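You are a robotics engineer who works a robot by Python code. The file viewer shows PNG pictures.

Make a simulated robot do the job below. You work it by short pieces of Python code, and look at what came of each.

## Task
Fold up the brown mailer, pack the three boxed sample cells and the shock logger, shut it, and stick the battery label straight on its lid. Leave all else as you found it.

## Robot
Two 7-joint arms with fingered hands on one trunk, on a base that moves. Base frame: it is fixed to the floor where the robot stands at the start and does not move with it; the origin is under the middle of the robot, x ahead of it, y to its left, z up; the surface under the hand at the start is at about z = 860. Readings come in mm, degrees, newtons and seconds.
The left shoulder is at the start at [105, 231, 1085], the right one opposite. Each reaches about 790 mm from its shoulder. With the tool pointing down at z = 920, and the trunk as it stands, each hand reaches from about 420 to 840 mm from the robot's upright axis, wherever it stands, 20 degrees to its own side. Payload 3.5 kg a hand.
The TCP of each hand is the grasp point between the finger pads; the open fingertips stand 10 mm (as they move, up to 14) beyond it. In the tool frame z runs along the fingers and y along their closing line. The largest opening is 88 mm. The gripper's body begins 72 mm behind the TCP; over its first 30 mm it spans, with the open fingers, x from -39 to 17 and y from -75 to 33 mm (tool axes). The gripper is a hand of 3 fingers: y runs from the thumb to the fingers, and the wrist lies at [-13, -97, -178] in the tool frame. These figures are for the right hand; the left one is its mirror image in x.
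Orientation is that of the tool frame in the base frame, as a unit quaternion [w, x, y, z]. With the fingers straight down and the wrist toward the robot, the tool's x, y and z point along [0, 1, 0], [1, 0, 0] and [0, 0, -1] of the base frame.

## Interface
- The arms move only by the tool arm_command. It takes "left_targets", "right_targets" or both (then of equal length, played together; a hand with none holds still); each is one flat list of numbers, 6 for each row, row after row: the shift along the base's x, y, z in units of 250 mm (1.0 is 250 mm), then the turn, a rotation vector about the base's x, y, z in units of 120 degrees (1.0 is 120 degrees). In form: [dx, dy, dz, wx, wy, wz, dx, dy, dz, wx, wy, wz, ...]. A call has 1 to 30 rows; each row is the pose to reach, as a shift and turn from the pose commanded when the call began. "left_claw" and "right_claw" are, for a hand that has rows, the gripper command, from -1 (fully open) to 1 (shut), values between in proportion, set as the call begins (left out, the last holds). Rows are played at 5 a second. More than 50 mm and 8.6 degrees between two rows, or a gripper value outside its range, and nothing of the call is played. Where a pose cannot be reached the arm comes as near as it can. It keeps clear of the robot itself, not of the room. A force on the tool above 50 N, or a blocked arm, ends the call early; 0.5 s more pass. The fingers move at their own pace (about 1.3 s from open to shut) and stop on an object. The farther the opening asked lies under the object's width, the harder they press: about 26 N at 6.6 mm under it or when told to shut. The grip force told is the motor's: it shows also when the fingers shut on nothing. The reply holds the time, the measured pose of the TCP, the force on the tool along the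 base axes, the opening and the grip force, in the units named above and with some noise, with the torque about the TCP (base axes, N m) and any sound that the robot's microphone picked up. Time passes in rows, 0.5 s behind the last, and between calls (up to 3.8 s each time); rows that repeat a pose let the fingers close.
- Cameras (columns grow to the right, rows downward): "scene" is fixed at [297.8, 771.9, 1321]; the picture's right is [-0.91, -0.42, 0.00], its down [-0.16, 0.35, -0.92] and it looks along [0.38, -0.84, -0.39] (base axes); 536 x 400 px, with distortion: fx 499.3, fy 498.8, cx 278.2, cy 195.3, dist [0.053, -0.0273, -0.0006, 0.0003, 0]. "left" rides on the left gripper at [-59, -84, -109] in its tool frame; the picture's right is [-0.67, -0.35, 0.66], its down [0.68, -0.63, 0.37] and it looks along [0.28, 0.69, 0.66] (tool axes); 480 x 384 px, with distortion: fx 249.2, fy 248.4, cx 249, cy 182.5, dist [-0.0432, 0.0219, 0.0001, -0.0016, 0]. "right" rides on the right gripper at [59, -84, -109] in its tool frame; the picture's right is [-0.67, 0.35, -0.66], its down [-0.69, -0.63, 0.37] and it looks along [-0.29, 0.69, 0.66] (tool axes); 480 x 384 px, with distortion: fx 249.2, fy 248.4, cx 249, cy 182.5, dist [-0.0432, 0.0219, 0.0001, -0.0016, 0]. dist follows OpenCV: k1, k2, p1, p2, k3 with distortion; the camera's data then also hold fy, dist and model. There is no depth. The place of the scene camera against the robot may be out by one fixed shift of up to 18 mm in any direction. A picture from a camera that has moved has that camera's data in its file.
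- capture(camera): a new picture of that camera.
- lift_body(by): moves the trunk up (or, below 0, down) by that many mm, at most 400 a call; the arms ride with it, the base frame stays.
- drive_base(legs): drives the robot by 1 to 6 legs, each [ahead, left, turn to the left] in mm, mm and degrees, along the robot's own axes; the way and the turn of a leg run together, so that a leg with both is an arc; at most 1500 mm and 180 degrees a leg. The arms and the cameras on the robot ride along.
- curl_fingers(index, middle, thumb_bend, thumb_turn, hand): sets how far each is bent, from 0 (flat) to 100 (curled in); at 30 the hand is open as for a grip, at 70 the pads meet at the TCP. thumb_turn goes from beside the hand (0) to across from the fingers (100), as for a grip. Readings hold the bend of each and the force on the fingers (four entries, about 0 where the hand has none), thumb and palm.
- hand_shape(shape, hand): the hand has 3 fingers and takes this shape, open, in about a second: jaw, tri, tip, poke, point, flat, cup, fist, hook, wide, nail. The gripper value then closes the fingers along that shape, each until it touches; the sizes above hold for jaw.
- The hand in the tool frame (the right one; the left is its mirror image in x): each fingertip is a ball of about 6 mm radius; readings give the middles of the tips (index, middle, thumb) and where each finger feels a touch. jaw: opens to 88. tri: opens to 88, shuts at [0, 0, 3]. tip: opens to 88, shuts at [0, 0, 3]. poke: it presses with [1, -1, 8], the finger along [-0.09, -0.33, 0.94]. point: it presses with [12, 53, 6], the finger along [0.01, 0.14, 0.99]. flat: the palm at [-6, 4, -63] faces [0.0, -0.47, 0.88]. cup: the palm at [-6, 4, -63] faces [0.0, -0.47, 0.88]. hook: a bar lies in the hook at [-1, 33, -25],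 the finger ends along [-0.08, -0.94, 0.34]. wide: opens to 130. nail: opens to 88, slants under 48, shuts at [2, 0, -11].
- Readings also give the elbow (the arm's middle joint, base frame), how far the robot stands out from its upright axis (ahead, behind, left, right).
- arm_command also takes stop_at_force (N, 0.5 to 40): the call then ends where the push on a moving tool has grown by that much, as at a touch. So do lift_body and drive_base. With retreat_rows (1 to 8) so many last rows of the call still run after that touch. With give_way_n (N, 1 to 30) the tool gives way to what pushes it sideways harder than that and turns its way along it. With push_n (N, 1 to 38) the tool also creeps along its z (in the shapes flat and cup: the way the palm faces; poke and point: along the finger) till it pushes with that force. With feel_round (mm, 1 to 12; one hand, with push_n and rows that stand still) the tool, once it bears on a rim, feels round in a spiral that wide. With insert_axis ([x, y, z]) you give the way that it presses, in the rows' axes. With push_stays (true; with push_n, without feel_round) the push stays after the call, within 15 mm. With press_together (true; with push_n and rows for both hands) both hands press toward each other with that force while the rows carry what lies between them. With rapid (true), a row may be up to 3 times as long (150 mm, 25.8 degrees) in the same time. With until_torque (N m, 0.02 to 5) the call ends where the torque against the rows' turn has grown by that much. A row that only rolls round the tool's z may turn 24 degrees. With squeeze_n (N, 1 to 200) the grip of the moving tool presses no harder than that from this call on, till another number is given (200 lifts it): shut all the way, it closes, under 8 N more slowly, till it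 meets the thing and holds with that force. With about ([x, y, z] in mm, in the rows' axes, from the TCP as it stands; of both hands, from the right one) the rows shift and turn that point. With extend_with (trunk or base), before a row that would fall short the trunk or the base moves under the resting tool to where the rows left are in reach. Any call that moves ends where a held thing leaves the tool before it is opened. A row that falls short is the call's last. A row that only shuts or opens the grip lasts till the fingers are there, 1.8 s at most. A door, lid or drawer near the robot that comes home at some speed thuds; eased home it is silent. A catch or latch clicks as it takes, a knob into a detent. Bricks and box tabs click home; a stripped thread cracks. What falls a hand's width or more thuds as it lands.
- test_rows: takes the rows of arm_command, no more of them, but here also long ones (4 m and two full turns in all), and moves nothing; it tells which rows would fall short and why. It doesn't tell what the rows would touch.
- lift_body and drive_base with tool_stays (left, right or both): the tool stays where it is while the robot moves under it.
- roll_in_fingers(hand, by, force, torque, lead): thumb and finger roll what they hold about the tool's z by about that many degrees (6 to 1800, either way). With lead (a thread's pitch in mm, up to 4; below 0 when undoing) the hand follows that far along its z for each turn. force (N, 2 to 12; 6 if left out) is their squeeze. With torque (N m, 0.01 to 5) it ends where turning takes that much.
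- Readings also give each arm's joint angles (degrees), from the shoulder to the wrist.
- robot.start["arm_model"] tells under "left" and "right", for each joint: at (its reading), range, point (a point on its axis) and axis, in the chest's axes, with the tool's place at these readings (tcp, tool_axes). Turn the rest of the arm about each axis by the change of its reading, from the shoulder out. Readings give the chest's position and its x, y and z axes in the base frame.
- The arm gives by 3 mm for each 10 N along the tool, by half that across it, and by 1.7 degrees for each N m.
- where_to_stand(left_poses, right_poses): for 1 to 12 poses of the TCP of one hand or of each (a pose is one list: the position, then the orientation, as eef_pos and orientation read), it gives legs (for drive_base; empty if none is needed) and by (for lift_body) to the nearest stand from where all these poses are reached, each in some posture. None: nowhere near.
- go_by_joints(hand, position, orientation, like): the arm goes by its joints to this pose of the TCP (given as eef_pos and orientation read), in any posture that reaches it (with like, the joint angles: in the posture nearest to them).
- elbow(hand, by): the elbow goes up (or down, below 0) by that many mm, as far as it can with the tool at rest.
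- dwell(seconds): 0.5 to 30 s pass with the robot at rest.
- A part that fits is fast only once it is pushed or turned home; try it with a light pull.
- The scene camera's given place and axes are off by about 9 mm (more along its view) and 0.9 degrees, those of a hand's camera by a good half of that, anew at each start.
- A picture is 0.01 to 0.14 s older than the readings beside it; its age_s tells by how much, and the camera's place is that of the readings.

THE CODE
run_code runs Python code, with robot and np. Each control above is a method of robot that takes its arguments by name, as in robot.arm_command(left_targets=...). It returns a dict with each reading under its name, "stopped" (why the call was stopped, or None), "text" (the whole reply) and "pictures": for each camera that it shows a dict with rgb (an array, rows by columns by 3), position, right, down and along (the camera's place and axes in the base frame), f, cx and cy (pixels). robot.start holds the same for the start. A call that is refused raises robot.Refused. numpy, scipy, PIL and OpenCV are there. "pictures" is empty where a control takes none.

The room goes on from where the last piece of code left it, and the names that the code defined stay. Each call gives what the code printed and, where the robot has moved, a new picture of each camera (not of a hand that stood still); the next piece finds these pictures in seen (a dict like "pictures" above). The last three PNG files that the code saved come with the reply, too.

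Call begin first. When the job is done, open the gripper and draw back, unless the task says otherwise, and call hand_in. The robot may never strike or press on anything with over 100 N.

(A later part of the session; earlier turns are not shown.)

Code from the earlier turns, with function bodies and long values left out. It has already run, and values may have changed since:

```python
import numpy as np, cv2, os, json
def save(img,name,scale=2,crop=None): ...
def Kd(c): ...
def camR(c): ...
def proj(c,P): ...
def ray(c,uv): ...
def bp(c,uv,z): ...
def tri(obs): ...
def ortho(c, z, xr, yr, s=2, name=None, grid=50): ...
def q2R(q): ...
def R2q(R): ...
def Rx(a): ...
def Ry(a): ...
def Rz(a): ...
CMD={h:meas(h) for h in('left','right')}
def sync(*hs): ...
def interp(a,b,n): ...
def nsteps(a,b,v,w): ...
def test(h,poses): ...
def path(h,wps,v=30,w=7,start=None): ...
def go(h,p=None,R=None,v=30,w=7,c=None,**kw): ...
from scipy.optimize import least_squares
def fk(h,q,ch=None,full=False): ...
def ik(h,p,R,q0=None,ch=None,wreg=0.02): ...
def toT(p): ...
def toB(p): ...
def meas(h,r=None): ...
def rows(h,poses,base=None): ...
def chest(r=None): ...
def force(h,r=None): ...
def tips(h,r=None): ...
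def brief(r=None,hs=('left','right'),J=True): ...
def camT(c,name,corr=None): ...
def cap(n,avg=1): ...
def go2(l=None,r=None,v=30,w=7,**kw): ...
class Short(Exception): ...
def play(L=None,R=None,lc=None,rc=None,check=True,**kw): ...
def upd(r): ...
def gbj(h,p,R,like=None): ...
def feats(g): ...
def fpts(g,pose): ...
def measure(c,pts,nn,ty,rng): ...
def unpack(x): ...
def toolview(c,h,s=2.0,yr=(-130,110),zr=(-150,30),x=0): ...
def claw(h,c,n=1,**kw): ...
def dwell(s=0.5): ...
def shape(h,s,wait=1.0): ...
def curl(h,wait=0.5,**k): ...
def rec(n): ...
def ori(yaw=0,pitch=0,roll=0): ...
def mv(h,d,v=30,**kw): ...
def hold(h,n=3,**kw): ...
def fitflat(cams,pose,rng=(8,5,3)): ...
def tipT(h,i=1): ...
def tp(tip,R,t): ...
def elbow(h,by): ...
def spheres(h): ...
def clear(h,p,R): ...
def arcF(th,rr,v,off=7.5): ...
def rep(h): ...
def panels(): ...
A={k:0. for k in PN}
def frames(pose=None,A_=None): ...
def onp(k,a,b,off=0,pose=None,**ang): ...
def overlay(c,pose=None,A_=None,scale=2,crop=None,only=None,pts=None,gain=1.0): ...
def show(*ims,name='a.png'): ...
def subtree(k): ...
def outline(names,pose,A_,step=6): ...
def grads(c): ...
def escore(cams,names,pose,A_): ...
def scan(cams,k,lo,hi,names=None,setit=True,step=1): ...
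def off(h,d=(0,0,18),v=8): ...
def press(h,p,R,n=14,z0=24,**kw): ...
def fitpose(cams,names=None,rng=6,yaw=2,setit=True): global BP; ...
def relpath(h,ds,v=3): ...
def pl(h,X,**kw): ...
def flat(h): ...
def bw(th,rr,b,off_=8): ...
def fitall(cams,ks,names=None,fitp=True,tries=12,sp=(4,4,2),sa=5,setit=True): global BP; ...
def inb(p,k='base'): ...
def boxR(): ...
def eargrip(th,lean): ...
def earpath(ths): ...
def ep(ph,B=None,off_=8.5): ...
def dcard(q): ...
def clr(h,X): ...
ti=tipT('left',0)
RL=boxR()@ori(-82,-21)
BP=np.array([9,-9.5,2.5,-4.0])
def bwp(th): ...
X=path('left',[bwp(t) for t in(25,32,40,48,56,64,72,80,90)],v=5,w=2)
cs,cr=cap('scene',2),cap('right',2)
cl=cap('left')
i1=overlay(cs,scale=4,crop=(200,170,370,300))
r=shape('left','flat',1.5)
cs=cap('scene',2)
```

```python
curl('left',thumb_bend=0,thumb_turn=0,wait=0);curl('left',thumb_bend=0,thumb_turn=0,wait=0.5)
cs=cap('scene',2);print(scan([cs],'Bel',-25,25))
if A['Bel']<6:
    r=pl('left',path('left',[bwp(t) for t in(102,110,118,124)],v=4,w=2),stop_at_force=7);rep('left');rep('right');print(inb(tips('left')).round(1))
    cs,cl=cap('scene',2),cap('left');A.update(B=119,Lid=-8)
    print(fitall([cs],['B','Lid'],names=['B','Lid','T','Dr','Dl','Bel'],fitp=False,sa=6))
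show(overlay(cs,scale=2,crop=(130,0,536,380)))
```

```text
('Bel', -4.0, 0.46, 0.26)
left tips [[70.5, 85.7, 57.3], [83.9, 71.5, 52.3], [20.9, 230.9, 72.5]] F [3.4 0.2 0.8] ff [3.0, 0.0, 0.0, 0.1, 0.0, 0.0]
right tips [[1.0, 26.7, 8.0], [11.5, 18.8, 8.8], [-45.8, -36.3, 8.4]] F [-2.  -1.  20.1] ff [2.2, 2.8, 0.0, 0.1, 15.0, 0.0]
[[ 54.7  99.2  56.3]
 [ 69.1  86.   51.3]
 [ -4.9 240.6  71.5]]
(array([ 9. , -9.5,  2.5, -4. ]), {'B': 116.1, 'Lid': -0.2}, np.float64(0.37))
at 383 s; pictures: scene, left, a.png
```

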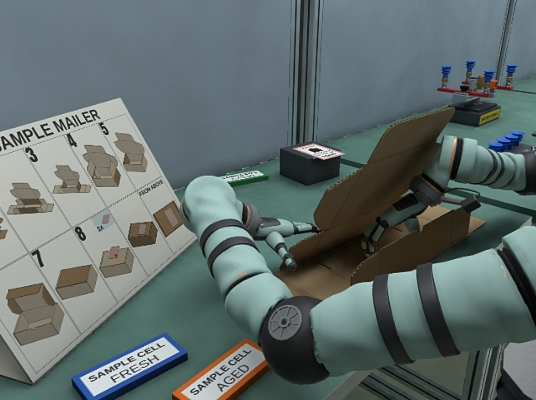

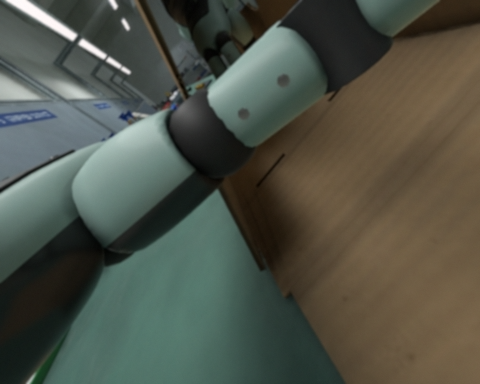

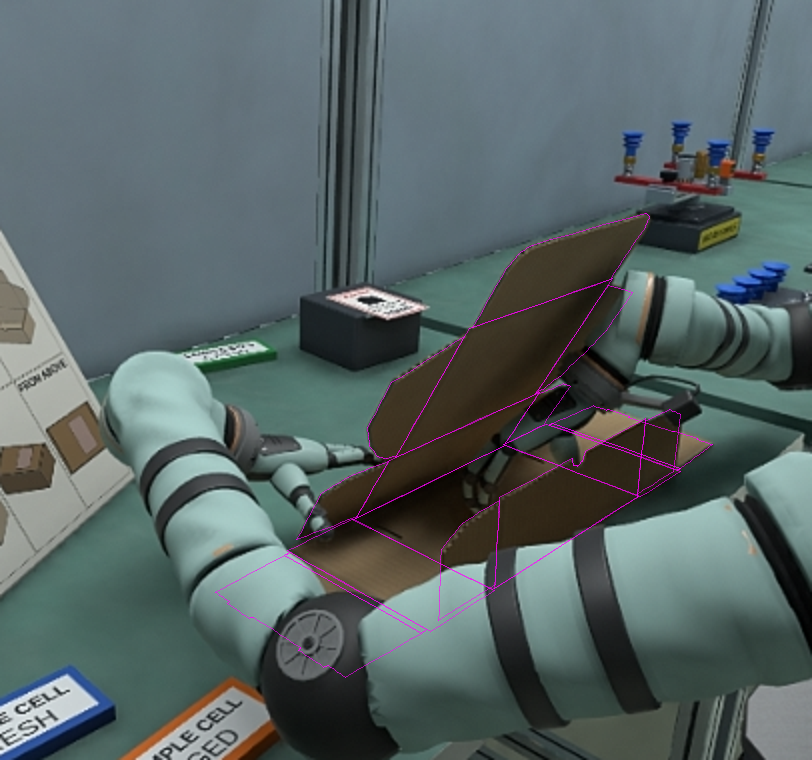

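```python
r=pl('left',path('left',[bwp(t) for t in(130,135,140)],v=3,w=2),stop_at_force=6);rep('left');rep('right');print(inb(tips('left')).round(1))
cs=cap('scene',2);A.update(B=130,Lid=-10)
print(fitall([cs],['B','Lid'],names=['B','Lid','T','Dl','Bel'],fitp=False,sa=6));i1=overlay(cs,scale=2,crop=(170,40,536,340))
r=pl('left',path('left',[bwp(t) for t in(130,120,110,100,90,80,72)],v=5,w=2));dwell(1)
cs,cr=cap('scene',2),cap('right',2);A.update(B=88,Lid=-8)
print(fitall([cs,cr],['B','Lid','Bel'],names=['B','Lid','T','Dl','Dr','Bel','Ber'],fitp=False,sa=6))
show(i1,overlay(cs,scale=2,crop=(170,40,536,340)))
```

```text
STOPPED stopped in row 6 (left hand): the force on the tool changed by as much as was asked; the commanded pose now lies on the row's line, as far along as the tool got
left tips [[64.2, 86.5, 54.4], [74.6, 73.8, 47.9], [9.9, 232.3, 70.1]] F [5.9 1.8 3.2] ff [6.6, 0.0, 0.1, 0.0, 0.1, 0.0]
right tips [[0.9, 26.8, 8.0], [11.5, 18.9, 8.8], [-45.8, -36.2, 8.4]] F [-2.1 -1.3 20.2] ff [2.6, 3.0, 0.0, 0.0, 14.8, 0.1]
[[ 48.2  99.6  53.4]
 [ 59.5  87.7  46.9]
 [-16.1 241.2  69.1]]
(array([ 9. , -9.5,  2.5, -4. ]), {'B': 138.7, 'Lid': 1.0}, np.float64(0.46))
(array([ 9. , -9.5,  2.5, -4. ]), {'B': 90.6, 'Lid': 1.8, 'Bel': -3.4}, np.float64(0.52))
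at 391 s; pictures: scene, left, a.png
```

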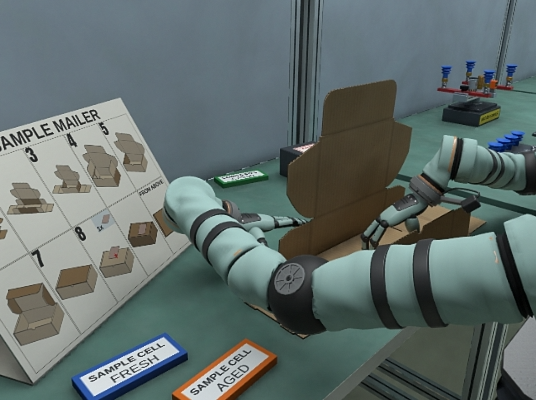

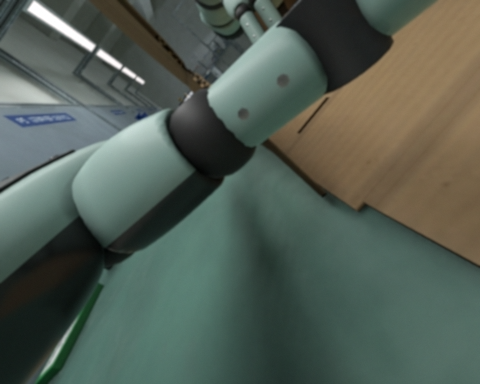

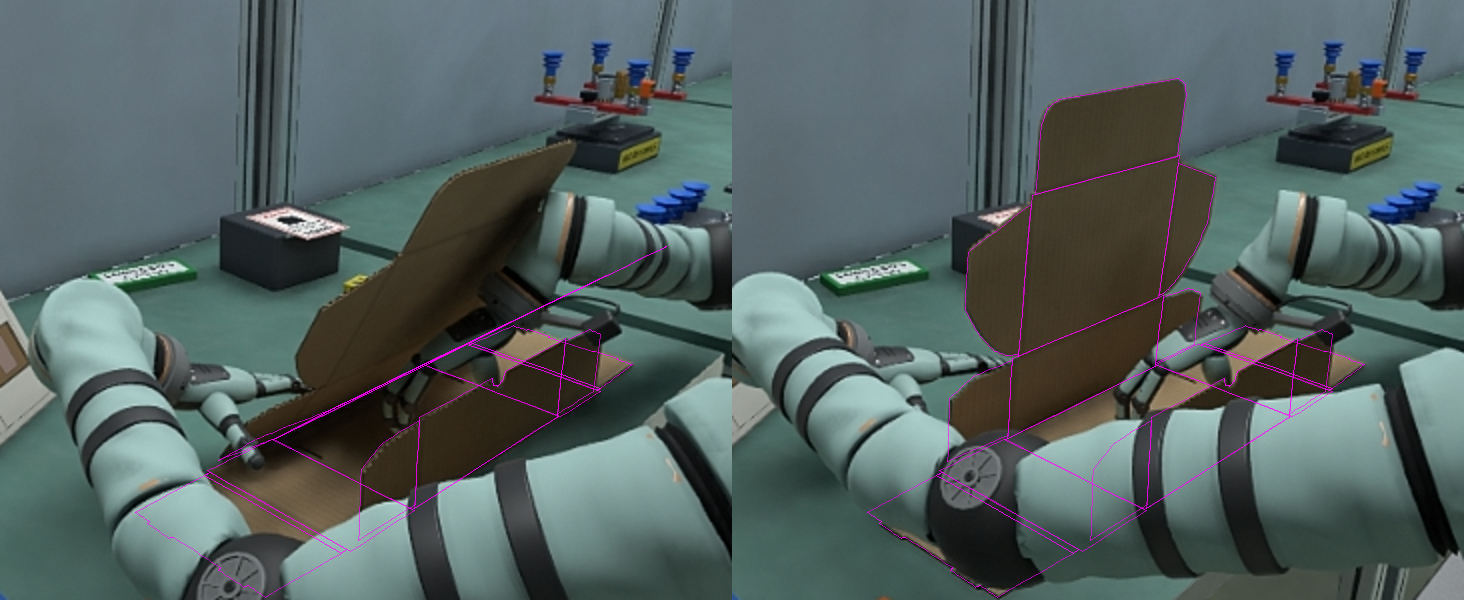

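```python
A.update(B=90.5,Lid=1.5,Bel=-3)
pl('left',path('left',[tp(bw(90,62,98),boxR()@ori(-100,-21),ti)],v=4));rep('left');print(inb(tips('left')).round(1))
off('right',(0,0,30));go('right',[-30,-50,130],ori(50,-5));flat('right');tmr=tipT('right',1)
RR=boxR()@ori(45,-15)
def lp(L,off_=8): return onp('Lid',157+115,0,off_,Lid=L)
X=path('right',[tp(lp(1.5,30),RR,tmr)]);pl('right',X)
r=pl('right',path('right',[tp(lp(L),RR,tmr) for L in(1.5,-8,-16,-24,-32)],v=4),stop_at_force=4);rep('right');rep('left')
cs=cap('scene',2);i1=overlay(cs,A_={**A,'Lid':-32},scale=2,crop=(170,40,536,340))
pl('right',path('right',[tp(lp(L),RR,tmr) for L in(-20,-10,0)]+[tp(lp(0,40),RR,tmr)],v=6))
cs,cr=cap('scene',2),cap('right',2);A['Lid']=-18
print(fitall([cs,cr],['B','Lid'],names=['base','F','B','Lid','T','Dl','Dr','Bel','Ber','Sr','Ir'],sp=(2,2,1),sa=5))
show(i1,overlay(cs,scale=2,crop=(170,40,536,340)))
```

```text
left tips [[95.0, 81.6, 59.8], [111.9, 66.1, 56.7], [52.9, 227.8, 68.5]] F [-0.1  0.1 -0. ] ff [0.0, 0.0, 0.0, 0.0, 0.0, 0.0]
[[ 79.4  96.8  58.8]
 [ 97.3  82.5  55.7]
 [ 27.3 239.8  67.5]]
t 394.1 stopped: stopped in row 4 (right hand): the held thing left the tool; the commanded pose is now the measured one
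  left [126.2 144.7  10.8] F [ 0.1 -0.7  0.4] open 137.6 ff [0.1, 0.1, 0.1, 0.1, 0.0, 0.0] J [64, 36, -27, 58, 144, -113, -44]
  right [-16.9  -3.7  18.7] F [0.6 0.4 0.7] open 68.2 ff [0.0, 0.0, 0.1, 0.0, 0.1, 0.0] J [62, 40, -50, 125, 76, -92, 62]
  >> stopped in row 4 (right hand): the held thing left the tool; the commanded pose is now the measured one
[[8.8, 81.2, -20.0], [-8.8, 89.1, -16.3], [89.9, -39.4, -74.7]] [0.0, 0.0, 0.0, 4.0]
right tips [[118.8, -10.9, 184.2], [137.5, -18.6, 181.5], [-32.7, -35.3, 206.2]] F [-0.3 -0.  -0. ] ff [0.1, 0.2, 0.0, 0.0, 0.1, 0.0]
left tips [[97.6, 81.5, 60.2], [113.7, 65.8, 56.3], [55.4, 227.9, 67.5]] F [ 0.5 -0.  -0.6] ff [0.2, 0.0, 0.0, 0.1, 0.0, 0.0]
(array([ -6.9, -17.3,   2.5,   3.2]), {'B': 80.2, 'Lid': -7.2}, np.float64(0.65))
at 412 s; pictures: scene, right, left, a.png
```

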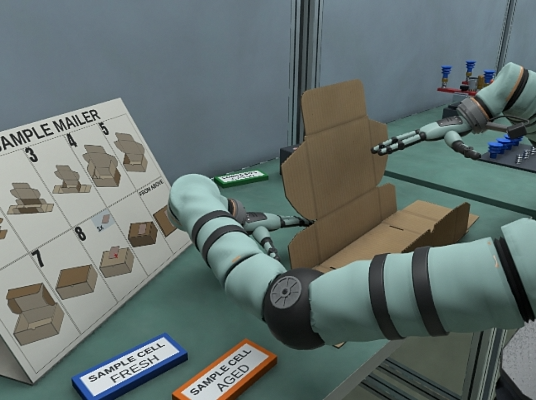

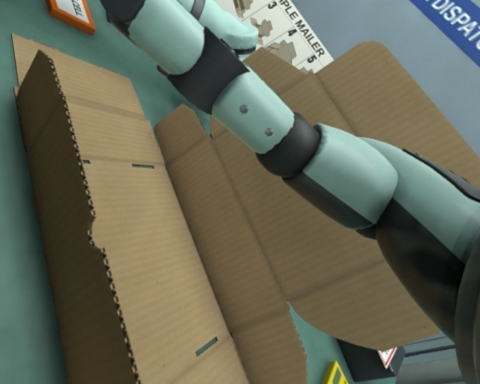

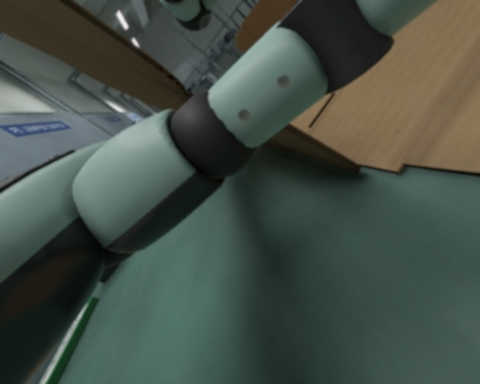

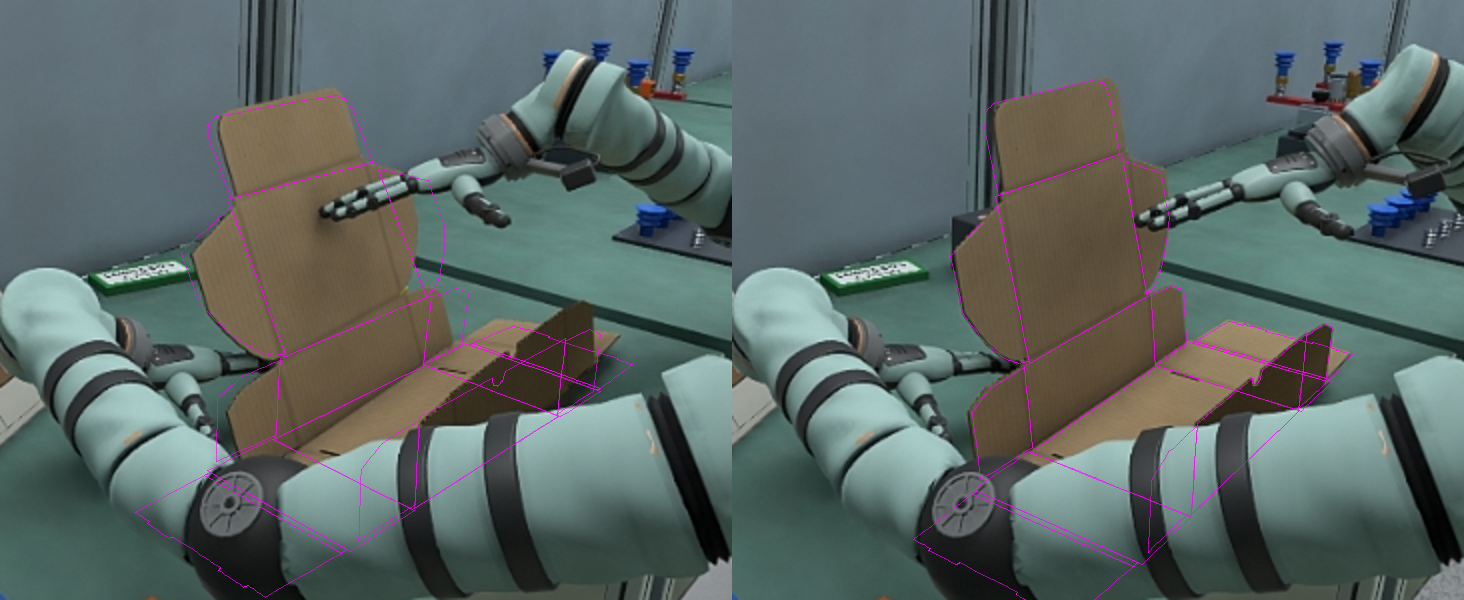

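```python
def off(h,d=(0,0,18),v=8):
    sync(h);tgt=CMD[h][0]+np.array(d,float);R0=CMD[h][1]
    for i in range(3):
        X=path(h,[(tgt,R0)],v);r=upd(robot.arm_command(**{h+'_targets':rows(h,X)}));sync(h)
        if not r['stopped']:break
        if 'held thing' not in r['stopped']: brief(r);raise Short('off')
    return r
def bx(a,b,z): return boxR()@np.array([a,b,0.])+[BP[0],BP[1],z]
print(fitall([cs,cr],['F','B','Lid','Bel','Ber'],sp=(1,1,.5),sa=2))
show(overlay(cr,scale=1.5))
go('right',bx(-30,-30,130),boxR()@ori(70,-5));shape('right','jaw',1.0);claw('right',-0.6,4)
press('right',bx(-26,5,0),boxR()@ori(70,-1),n=20)
```

```text
(array([ -7.3, -19. ,   2.5,   3. ]), {'F': 93.7, 'B': 80.0, 'Lid': -4.6, 'Bel': -5.4, 'Ber': -1.0}, np.float64(0.62))
STOPPED stopped in row 5 (right hand): the force on the tool changed by as much as was asked; the commanded pose now lies on the row's line, as far along as the tool got
t 421.8 stopped: None
  right [-36.  -18.3  11.7] F [-0.1 -3.1 21.3] open 67.0 ff [7.8, 1.7, 0.0, 0.0, 10.9, 0.1] J [58, 42, -44, 122, 90, -87, 30]
[[-30.0, 18.1, 8.4], [-16.4, 13.5, 9.8], [-48.5, -58.0, 8.6]]
at 422 s; pictures: scene, right, a.png
```

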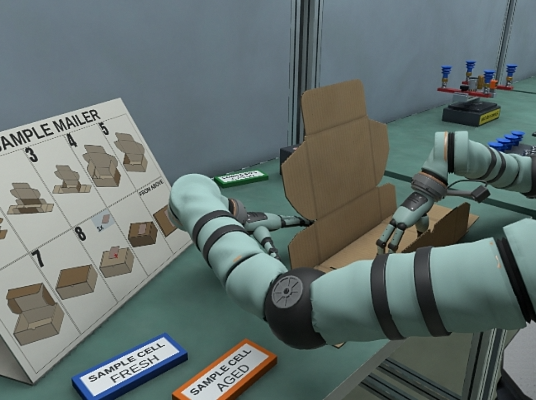

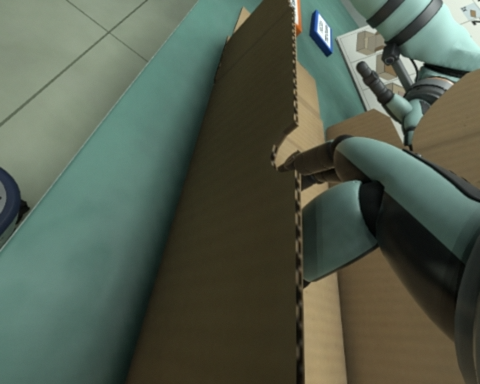

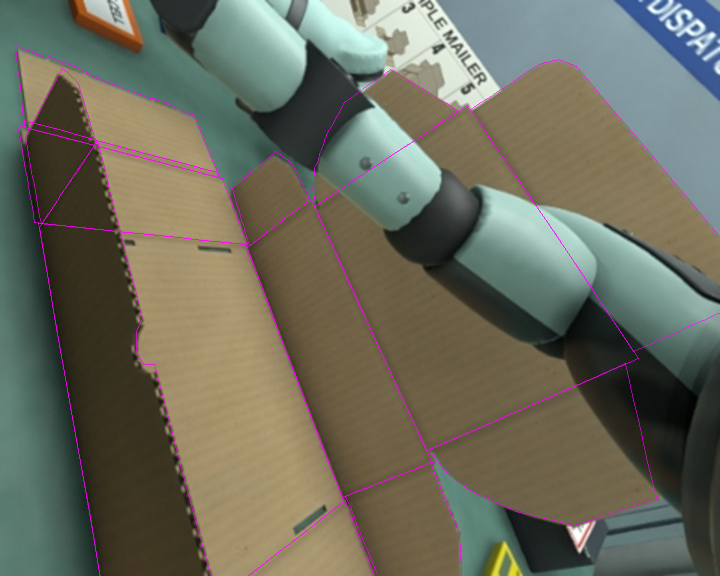

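```python
def thB():
    q=inb(tips('left')[0]);d=np.hypot(q[0]-76.4,q[2]);return np.degrees(np.arctan2(q[2],q[0]-76.4)+np.arcsin(8/d))
def bwp(th): return tp(bw(th,62,96),boxR()@ori(-102,np.interp(th,[20,90,135],[-21,-21,-15])),ti)
pl('left',path('left',[bwp(t) for t in(76,85,95,105,115)],v=5,w=2),stop_at_force=7)
for t in(122,128,133,137,141):
    r=pl('left',path('left',[bwp(t)],v=3,w=2),stop_at_force=5);print(t,round(thB(),1),force('left').round(1),force('right').round(1))
    if thB()>125.5 or r['stopped'] or np.linalg.norm(force('left'))>9:break
cs=cap('scene',2);i1=overlay(cs,A_={**A,'B':thB(),'Lid':-18},scale=2,crop=(170,40,536,340))
r=pl('left',path('left',[bwp(t) for t in(125,115,105,95,85,72)],v=5,w=2));dwell(1)
cs,cr=cap('scene',2),cap('right',2);A.update(B=88,Lid=-12)
print(fitall([cs],['B','Lid'],names=['F','B','Lid','T','Dl','Dr','Bel','Ber','Sr','Ir'],sp=(1,1,.5),sa=4))
show(i1,overlay(cs,scale=2,crop=(170,40,536,340)))
```

```text
122 118.4 [4.9 2.  1.1] [-0.6 -0.5 19.4]
128 121.9 [7.5 3.7 3.2] [-0.8 -0.1 19.3]
133 125.6 [8. 4. 4.] [-1.5 -0.6 18.8]
(array([ -6.6, -17.5,   2.5,   3.8]), {'B': 93.5, 'Lid': -0.1}, np.float64(0.4))
at 433 s; pictures: scene, left, a.png
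```

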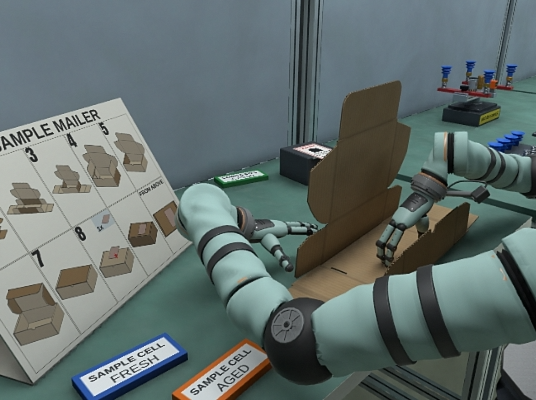

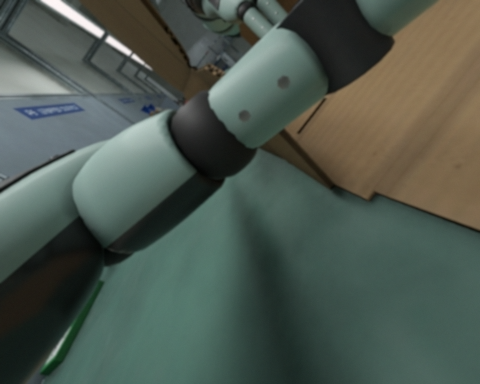

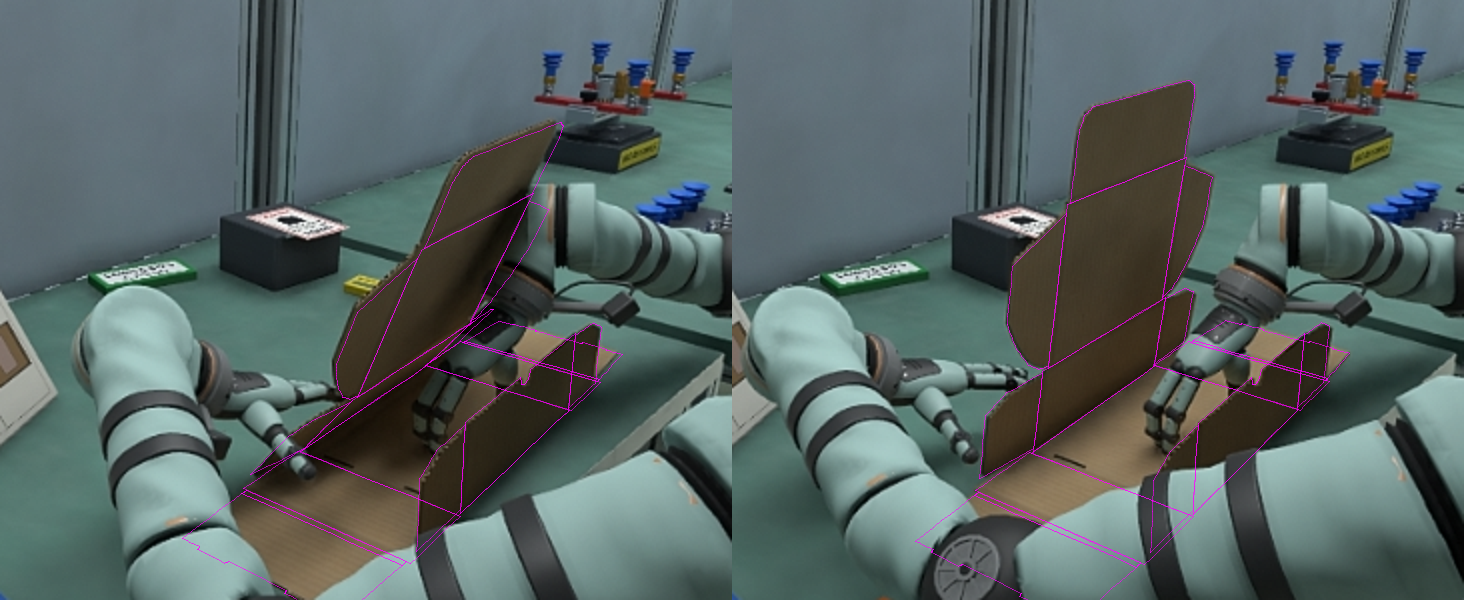

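```python
TIPS={'left':np.array([[-10.2,81.7,-21.3],[9.2,89.2,-16.1]]),'right':np.array([[9,81.2,-20.5],[-8.8,89.1,-16.3]])}
def touchpose(h,k,a,b,R,side=-1,gap=8,ref=None,**ang):
    """put the flat hand so the mean tip is over panel point (a,b) and the nearer tip touches the face"""
    Rk,t=frames(None,{**A,**ang})[k];n=Rk[:,2]*side;T_=TIPS[h]@R.T
    m=T_.mean(0) if ref is None else T_[ref]
    p=Rk@np.array([a,b,0.])+t-m
    dmin=min((p+x-t)@n for x in T_)
    return p+n*(gap-dmin),R
def earB(h,ph,z=40,d=52):
    s=1 if h=='left' else -1;k='Be'+h[0]
    yw=np.interp(ph,[0,60,125],[-100,-92,-80])*s
    return touchpose(h,k,76.4+z,s*(114.9+d),boxR()@ori(yw,-18),**{k:ph})
A['Bel']=0
p,R=earB('left',0)
X=path('left',[(p+boxR()@[14,0,0],R)],v=10)+path('left',[earB('left',f) for f in(0,15,30,45,60,75,90)],v=6,w=3,start=(p+boxR()@[14,0,0],R));print(clr('left',X))
r=pl('left',X,stop_at_force=5);rep('left')
r=pl('left',path('left',[earB('left',f) for f in(100,110,118,124)],v=4,w=3),stop_at_force=4);rep('left');print(inb(tips('left')).round(1))
cs=cap('scene',2);i1=overlay(cs,A_={**A,'Bel':122},scale=4,crop=(250,170,420,310))
r=pl('left',path('left',[earB('left',f) for f in(110,95,80,65)],v=6,w=3));dwell(.5)
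cs,cl=cap('scene',2),cap('left');print(scan([cs,cl],'Bel',70,110))
show(i1,overlay(cs,scale=4,crop=(250,170,420,310)))
```

```text
('table', [51, 68, 48, 66, 78, 49, 49, 54, 55], 'card', 92)
STOPPED stopped in row 12 (left hand): the force on the tool changed by as much as was asked; the commanded pose now lies on the row's line, as far along as the tool got
left tips [[46.2, 170.8, 40.5], [89.9, 148.0, 39.1], [8.7, 299.3, 57.9]] F [ 3.9 -0.4  0.9] ff [4.0, 0.0, 0.0, 0.0, 0.0, 0.1]
STOPPED stopped in row 3 (left hand): the force on the tool changed by as much as was asked; the commanded pose now lies on the row's line, as far along as the tool got
left tips [[41.0, 168.8, 40.6], [86.9, 146.7, 38.9], [2.7, 296.4, 56.9]] F [4.  2.  1.3] ff [4.9, 0.1, 0.0, 0.1, 0.0, 0.1]
[[ 59.9 182.7  39.6]
 [104.2 157.6  37.9]
 [ 30.2 312.6  55.9]]
('Bel', 101.0, 0.23, 0.15)
at 446 s; pictures: scene, left, a.png
```

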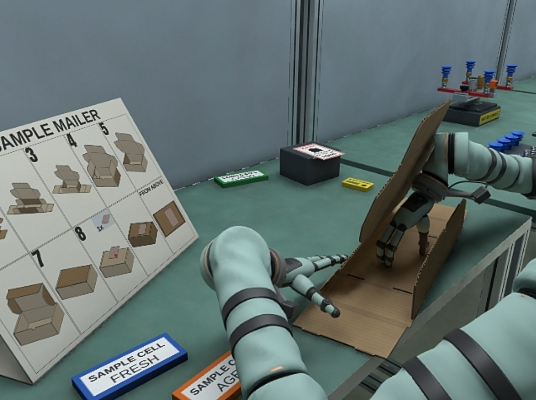

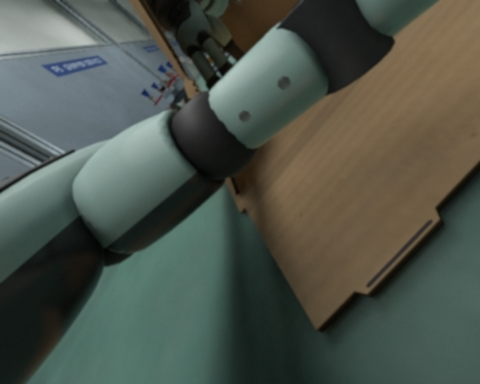

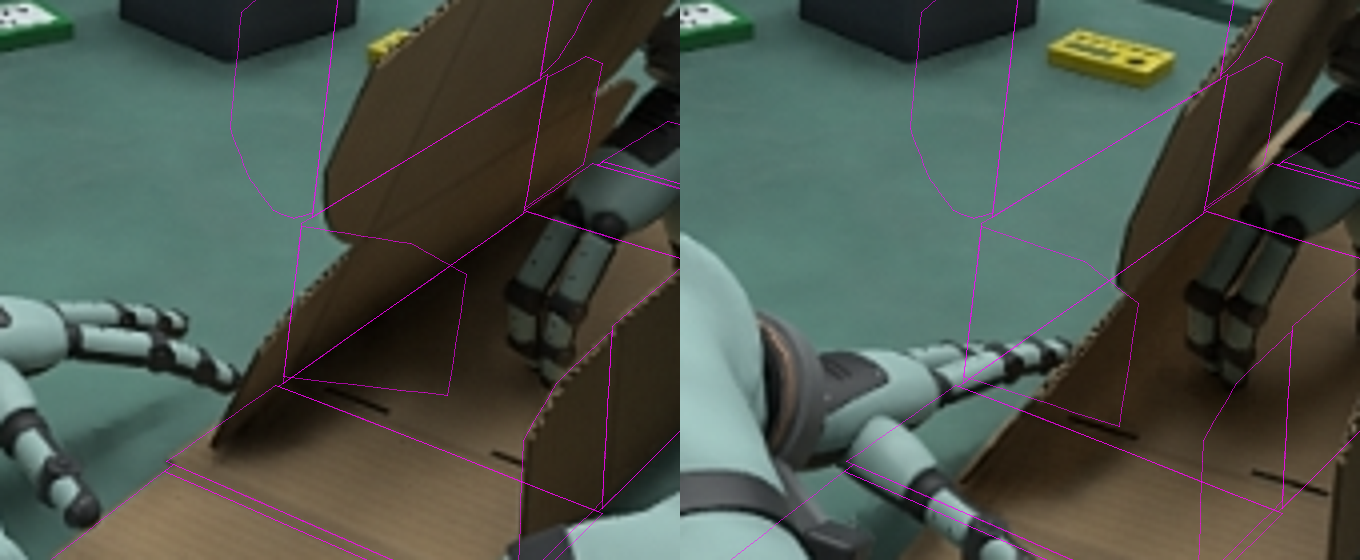

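```python
brief();print(tips('left').round(1),tips('right').round(1))
r=off('left',(30,25,0),v=5);r=off('left',(20,50,30),v=10);rep('left')
go('left',[-20,330,140],ori(-75,-10))
cs,cl,cr=cap('scene',2),cap('left',2),cap('right',2)
```

```text
t 445.9 stopped: None
  left [ 12.3 204.   -6.4] F [ 5.9 -0.2  2.2] open 134.8 ff [5.0, 0.0, 0.1, 0.0, 0.1, 0.0] J [32, 54, -15, 103, 130, -86, -33]
  right [-36.1 -16.8  11.9] F [-4.6 -1.8 18.7] open 68.6 ff [0.8, 9.5, 0.0, 0.1, 8.9, 0.0] J [57, 42, -44, 122, 90, -87, 30]
  >> taken
[[ -4.3 128.5  54.6]
 [ 26.1 124.1  36.3]
 [-80.8 258.8  52.6]] [[-29.   22.6  10.7]
 [-17.   17.6  10.7]
 [-49.8 -60.5   9.6]]
left tips [[21.0, 217.6, 75.0], [71.6, 200.4, 65.1], [-33.9, 336.3, 80.9]] F [0.3 0.1 0.2] ff [0.1, 0.0, 0.1, 0.1, 0.0, 0.1]
at 452 s; pictures: scene, left
```

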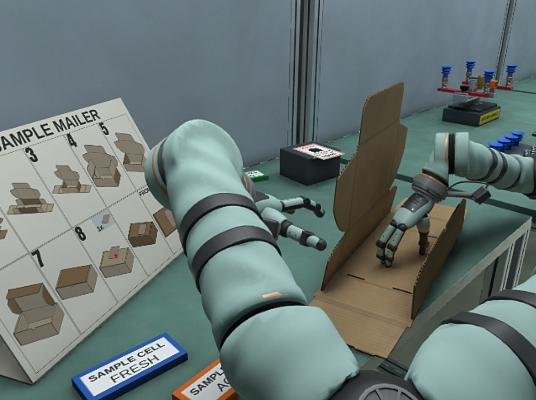

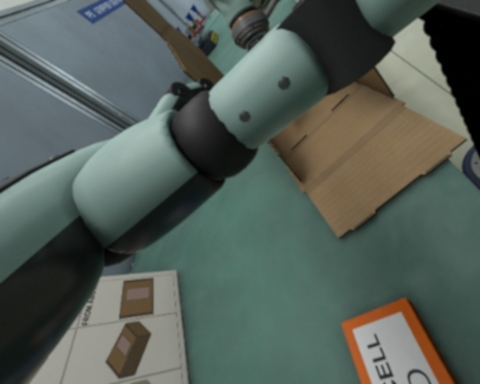

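```python
r=shape('left','jaw',1.5);print(r['left_fingertips'],r['left_bend'])
cs,cl,cr=cap('scene',2),cap('left',2),cap('right',2)
def fitpts(obs,ks=(),fitp=True):
    """obs: (cam,panel,a,b,(px,py))"""
    global BP
    def un(y): return (np.array([y[0],y[1],BP[2],y[2]]) if fitp else BP),{**A,**dict(zip(ks,y[3:]))}
    y0=np.r_[BP[[0,1,3]],[A.get(k,0) for k in ks]]
    def f(y):
        Fr=frames(*un(y));return np.r_[np.concatenate([proj(c,Fr[k][0]@np.array([a,b,0.])+Fr[k][1])-uv for c,k,a,b,uv in obs]),(y-y0)*0.01]
    s=least_squares(f,y0);BP,a=un(s.x);A.update(a);return BP.round(1),{k:round(float(A[k]),1) for k in ks},np.abs(s.fun[:2*len(obs)]).max().round(1)
print(fitpts([(cs,'base',40,112,(357,276)),(cs,'base',-40,112,(403,290)),(cs,'Il',-71,285.3,(386,358))]))
A.update(B=95,Bel=5,Lid=0)
print(fitall([cs,cl],['B','Lid','Bel','F'],sp=(2,2,1),sa=4))
show(overlay(cs,scale=2.4,crop=(230,60,536,380)),overlay(cl,scale=1.7))
```

```text
[[-4.9, 48.6, 2.6], [9.3, 49.4, 3.5], [-0.1, -51.0, 0.6]] [31.0, 30.0, 34.0, 97.0]
(array([-22.9, -30.4,   2.5,  11.4]), {}, np.float64(0.1))
(array([-19.8, -29. ,   2.5,  12. ]), {'B': 98.6, 'Lid': -6.5, 'Bel': 2.9, 'F': 91.4}, np.float64(0.76))
at 454 s; pictures: scene, left, a.png
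```

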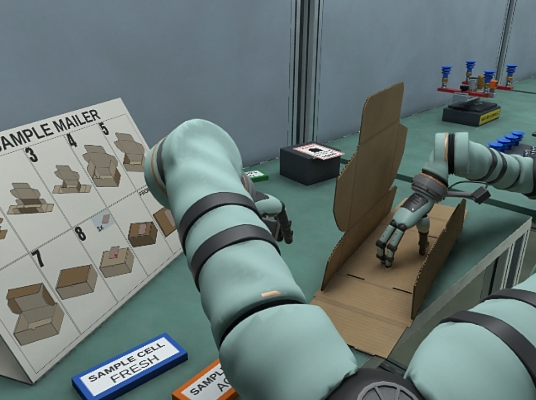

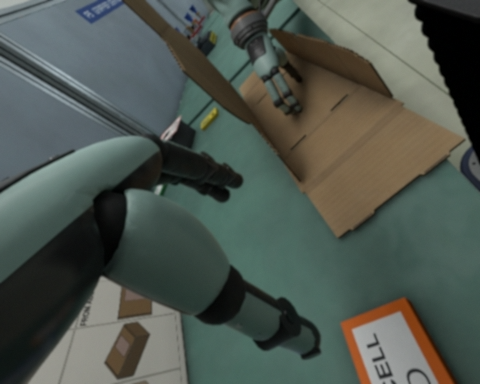

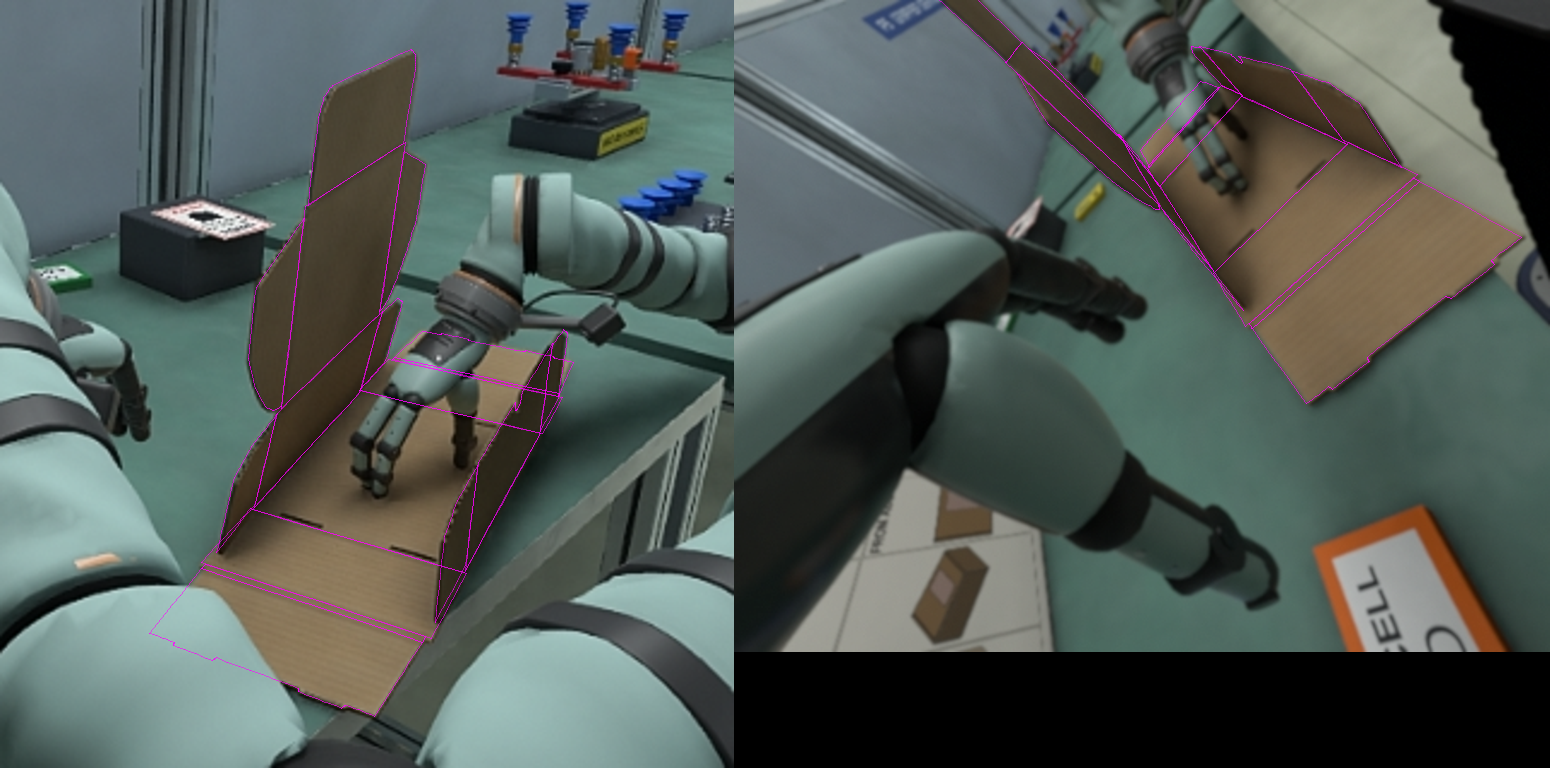

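```python
def must(r):
    if r['stopped']: brief(r);raise Short('force stop')
    return r
flat('left')
RL=boxR()@ori(-62,-15)
def lpose(B,L,gap=8): return touchpose('left','Lid',157+70,70,RL,side=1,gap=gap,B=B,Lid=L)
p,R=lpose(A['B'],A['Lid'],25)
pl('left',path('left',[(p+boxR()@[-20,90,0],R),(p,R)]))
NB=['B','Lid','T','Dl','Dr','Bel']
for Bt in(84,79,75,71):
    must(pl('left',path('left',[lpose(Bt+8,-7),lpose(Bt,-8)],v=4),stop_at_force=4));f=force('left')
    pl('left',path('left',[lpose(95,-6,14)],v=6));dwell(.5)
    cs=cap('scene',2);A['B']=max(Bt+7,A['B']-8)
    print(Bt,f.round(1),fitall([cs],['B','Lid'],names=NB,fitp=False,sa=3))
    if A['B']<88:break
show(overlay(cs,scale=2,crop=(230,60,536,380)))
```

```text
[[-8.3, 81.2, -20.6], [8.9, 89.0, -16.0], [-89.8, -36.1, -74.0]] [0.0, 0.0, 9.0, 0.0]
left hand would fall short: row 6, 7 (row 6: joint 4 at its end (1 is at the shoulder); short by 15.0 mm and 2.0 degrees; another posture of the arm reaches the last pose; with extend_with the robot looks for a place from which the rows are in reach)
left fingertips at the last pose, as now bent (base frame): [[443.0, 0.0, 1010.0], [463.0, -2.0, 1008.0], [321.0, 89.0, 1031.0]]
Traceback (most recent call last):
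  File "code63", line 9, in <module>
    pl('left',path('left',[(p+boxR()@[-20,90,0],R),(p,R)]))
    ~~^^^^^^^^^^^^^^^^^^^^^^^^^^^^^^^^^^^^^^^^^^^^^^^^^^^^^
  File "code39", line 4, in pl
    def pl(h,X,**kw): return play(L=X,**kw) if h=='left' else play(R=X,**kw)
                             ~~~~^^^^^^^^^^
  File "code11", line 14, in play
    print(t);raise Short('test')
             ^^^^^^^^^^^^^^^^^^^
Short: test
at 461 s; pictures: scene, left
```

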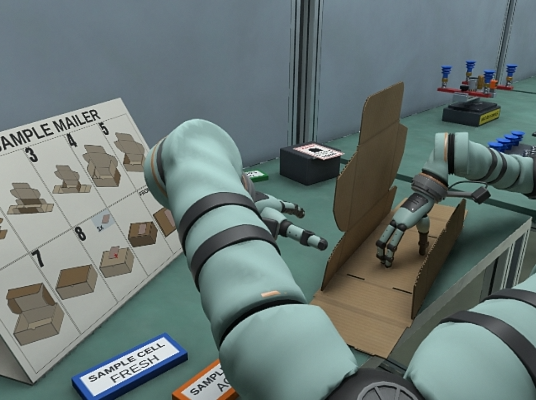

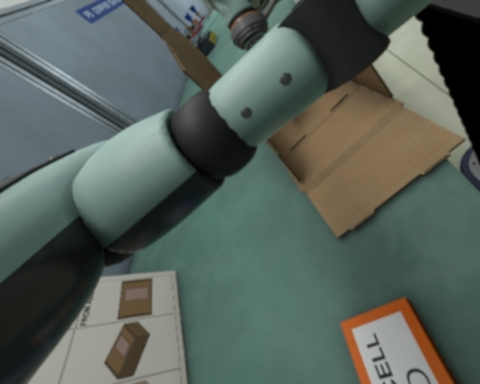

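```python
off('right',(0,0,22))
r=upd(robot.lift_body(by=60,tool_stays='both'));sync();print(r['stopped'])
r=upd(robot.drive_base(legs=[[-45,0,0]],tool_stays='both'));sync();brief(r);print(chest()[0],r['robot x, y, heading'])
press('right',bx(-8,12,0),boxR()@ori(70,-1),n=18)
cs,cl=cap('scene',2),cap('left',2)
print(fitall([cs,cl],['B','Lid'],sp=(1,1,.5),sa=2))
p,R=lpose(A['B'],A['Lid'],25)
pl('left',path('left',[(p+boxR()@[-20,90,0],R),(p,R)]))
NB=['B','Lid','T','Dl','Dr','Bel']
for Bt in(84,79,75,71):
    must(pl('left',path('left',[lpose(Bt+8,-7),lpose(Bt,-8)],v=4),stop_at_force=4));f=force('left')
    pl('left',path('left',[lpose(95,-6,14)],v=6));dwell(.5)
    cs=cap('scene',2);A['B']=max(Bt+7,A['B']-8)
    print(Bt,f.round(1),fitall([cs],['B','Lid'],names=NB,fitp=False,sa=3))
    if A['B']<88:break
show(overlay(cs,scale=2,crop=(230,60,536,380)))
```

```text
None
t 465.7 stopped: None
  left [-17.6 328.9 140.6] F [ 0.2 -0.  -0.5] open 137.8 ff [0.0, 0.0, 0.0, 0.0, 0.1, 0.0] J [34, 70, -10, 94, 141, -95, -26]
  right [-34.1 -16.2  25.1] F [ 0.4 -0.3 -0.6] open 69.5 ff [0.0, 0.0, 0.1, 0.0, 0.0, 0.0] J [53, 36, -46, 104, 88, -79, 12]
[-483.34756105    8.91600938  303.8       ] [-17.1, 119.6, -19.4]
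STOPPED stopped in row 5 (right hand): the force on the tool changed by as much as was asked; the commanded pose now lies on the row's line, as far along as the tool got
t 469.6 stopped: None
  right [-30.3 -19.8  12.2] F [ 0.5 -0.9 15.1] open 68.9 ff [0.0, 7.6, 0.0, 0.1, 7.9, 0.0] J [53, 35, -46, 98, 95, -79, -2]
[[-28.8, 21.7, 10.1], [-15.8, 19.6, 9.8], [-36.5, -61.0, 8.7]]
(array([-20.7, -28.1,   2.5,  11.8]), {'B': 98.1, 'Lid': -6.0}, np.float64(0.55))
84 [-0.5 -0.6 -0.4] (array([-20.7, -28.1,   2.5,  11.8]), {'B': 82.1, 'Lid': -2.4}, np.float64(0.32))
at 478 s; pictures: scene, right, left, a.png
```

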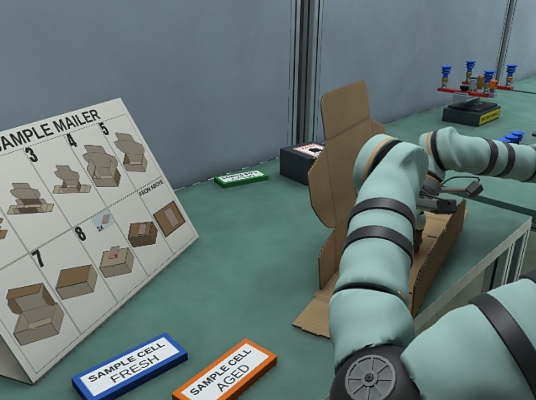

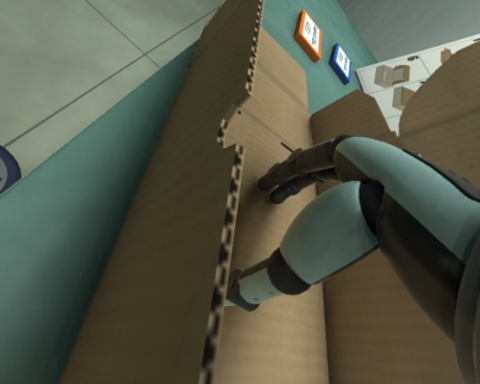

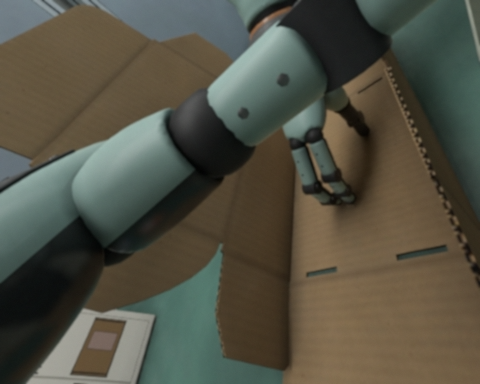

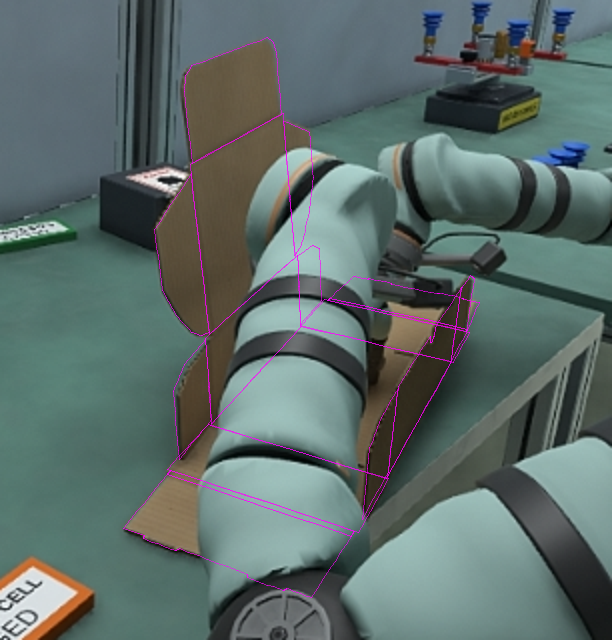

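```python
def earB(h,ph,z=15,d=54):
    s=1 if h=='left' else -1;k='Be'+h[0]
    yw=np.interp(ph,[0,60,125],[-100,-90,-78])*s
    p,R=touchpose(h,k,76.4+z,s*(114.9+d),boxR()@ori(yw,-14),**{k:ph})
    zt=min((p+R@t)[2] for t in TIPS[h]);p[2]+=z-zt
    return p,R
p,R=earB('left',0)
X=path('left',[(CMD['left'][0]+boxR()@[-10,110,0],None),(p+boxR()@[16,60,50],R),(p+boxR()@[16,40,2],R),(p+boxR()@[14,0,0],R)],v=22);print(clr('left',X));pl('left',X)
must(pl('left',path('left',[earB('left',f) for f in(0,10,20,30,42)],v=4,w=3),stop_at_force=3.5));rep('left');print(inb(tips('left')).round(1))
cs,cr=cap('scene',2),cap('right',2);A['Bel']=38
print(fitall([cs,cr],['B','Lid','Bel'],names=NB,fitp=False,sa=4))
show(overlay(cs,scale=2,crop=(230,60,536,380)),overlay(cr,scale=3,crop=(220,0,480,210)))
```

```text
('table', [43, 59, 37, 58, 72, 36, 34, 38, 38], 'card', 133)
left tips [[-20.4, 144.2, 19.5], [5.3, 140.1, 14.2], [-113.9, 260.2, 39.9]] F [ 0.6  0.4 -0.6] ff [0.8, 0.0, 0.0, 0.1, 0.0, 0.0]
[[ 35.6 168.6  18.5]
 [ 59.8 159.3  13.2]
 [-32.2 301.3  38.9]]
(array([-20.7, -28.1,   2.5,  11.8]), {'B': 88.7, 'Lid': -4.0, 'Bel': 47.8}, np.float64(0.47))
at 487 s; pictures: scene, left, a.png
```

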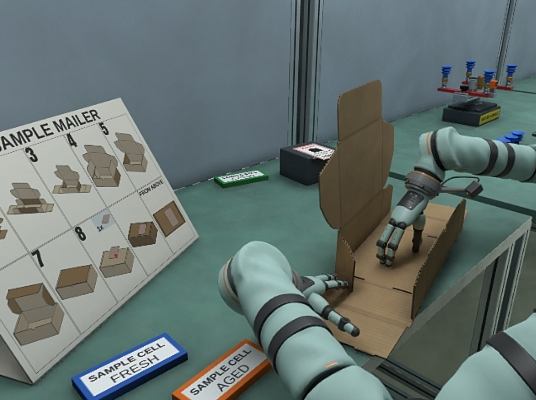

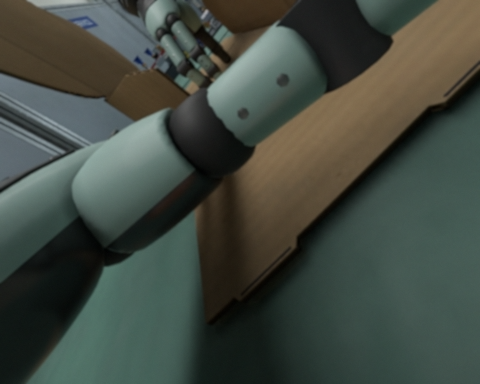

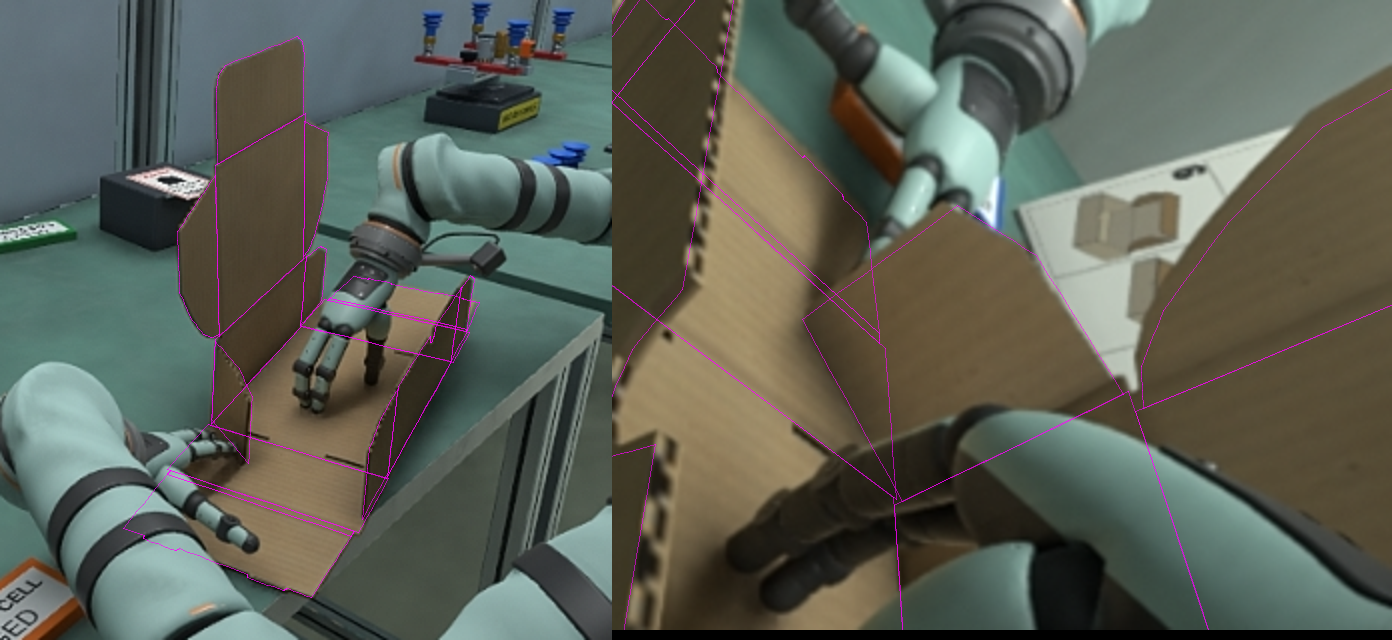

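```python
A['B']=89
must(pl('left',path('left',[earB('left',f,d=50) for f in(55,68,80,90,100,110,117,122)],v=4,w=3),stop_at_force=3.5));rep('left');print(inb(tips('left')).round(1))
cs,cr=cap('scene',2),cap('right',2);print(scan([cs,cr],'Bel',105,135))
pl('left',path('left',[earB('left',f,d=50) for f in(110,95,80,65)],v=6,w=3));dwell(.5)
cs,cr=cap('scene',2),cap('right',2);print(scan([cs,cr],'Bel',70,110),scan([cs,cr],'B',80,96,names=NB))
show(overlay(cs,scale=3,crop=(280,160,500,370)),overlay(cr,scale=3,crop=(220,0,480,210)))
```

```text
left tips [[-29.1, 77.5, 17.0], [-14.3, 79.0, 8.8], [-153.0, 164.4, 39.9]] F [-0.6  0.6  0.4] ff [0.0, 0.7, 0.0, 0.1, 0.0, 0.0]
[[ 13.4 105.   16. ]
 [ 28.2 103.5   7.8]
 [-90.1 215.5  38.9]]
('Bel', 118.0, 0.63, 0.44)
('Bel', 83.0, 0.92, 0.48) ('B', 86.0, 0.45, 0.21)
at 497 s; pictures: scene, left, a.png
```

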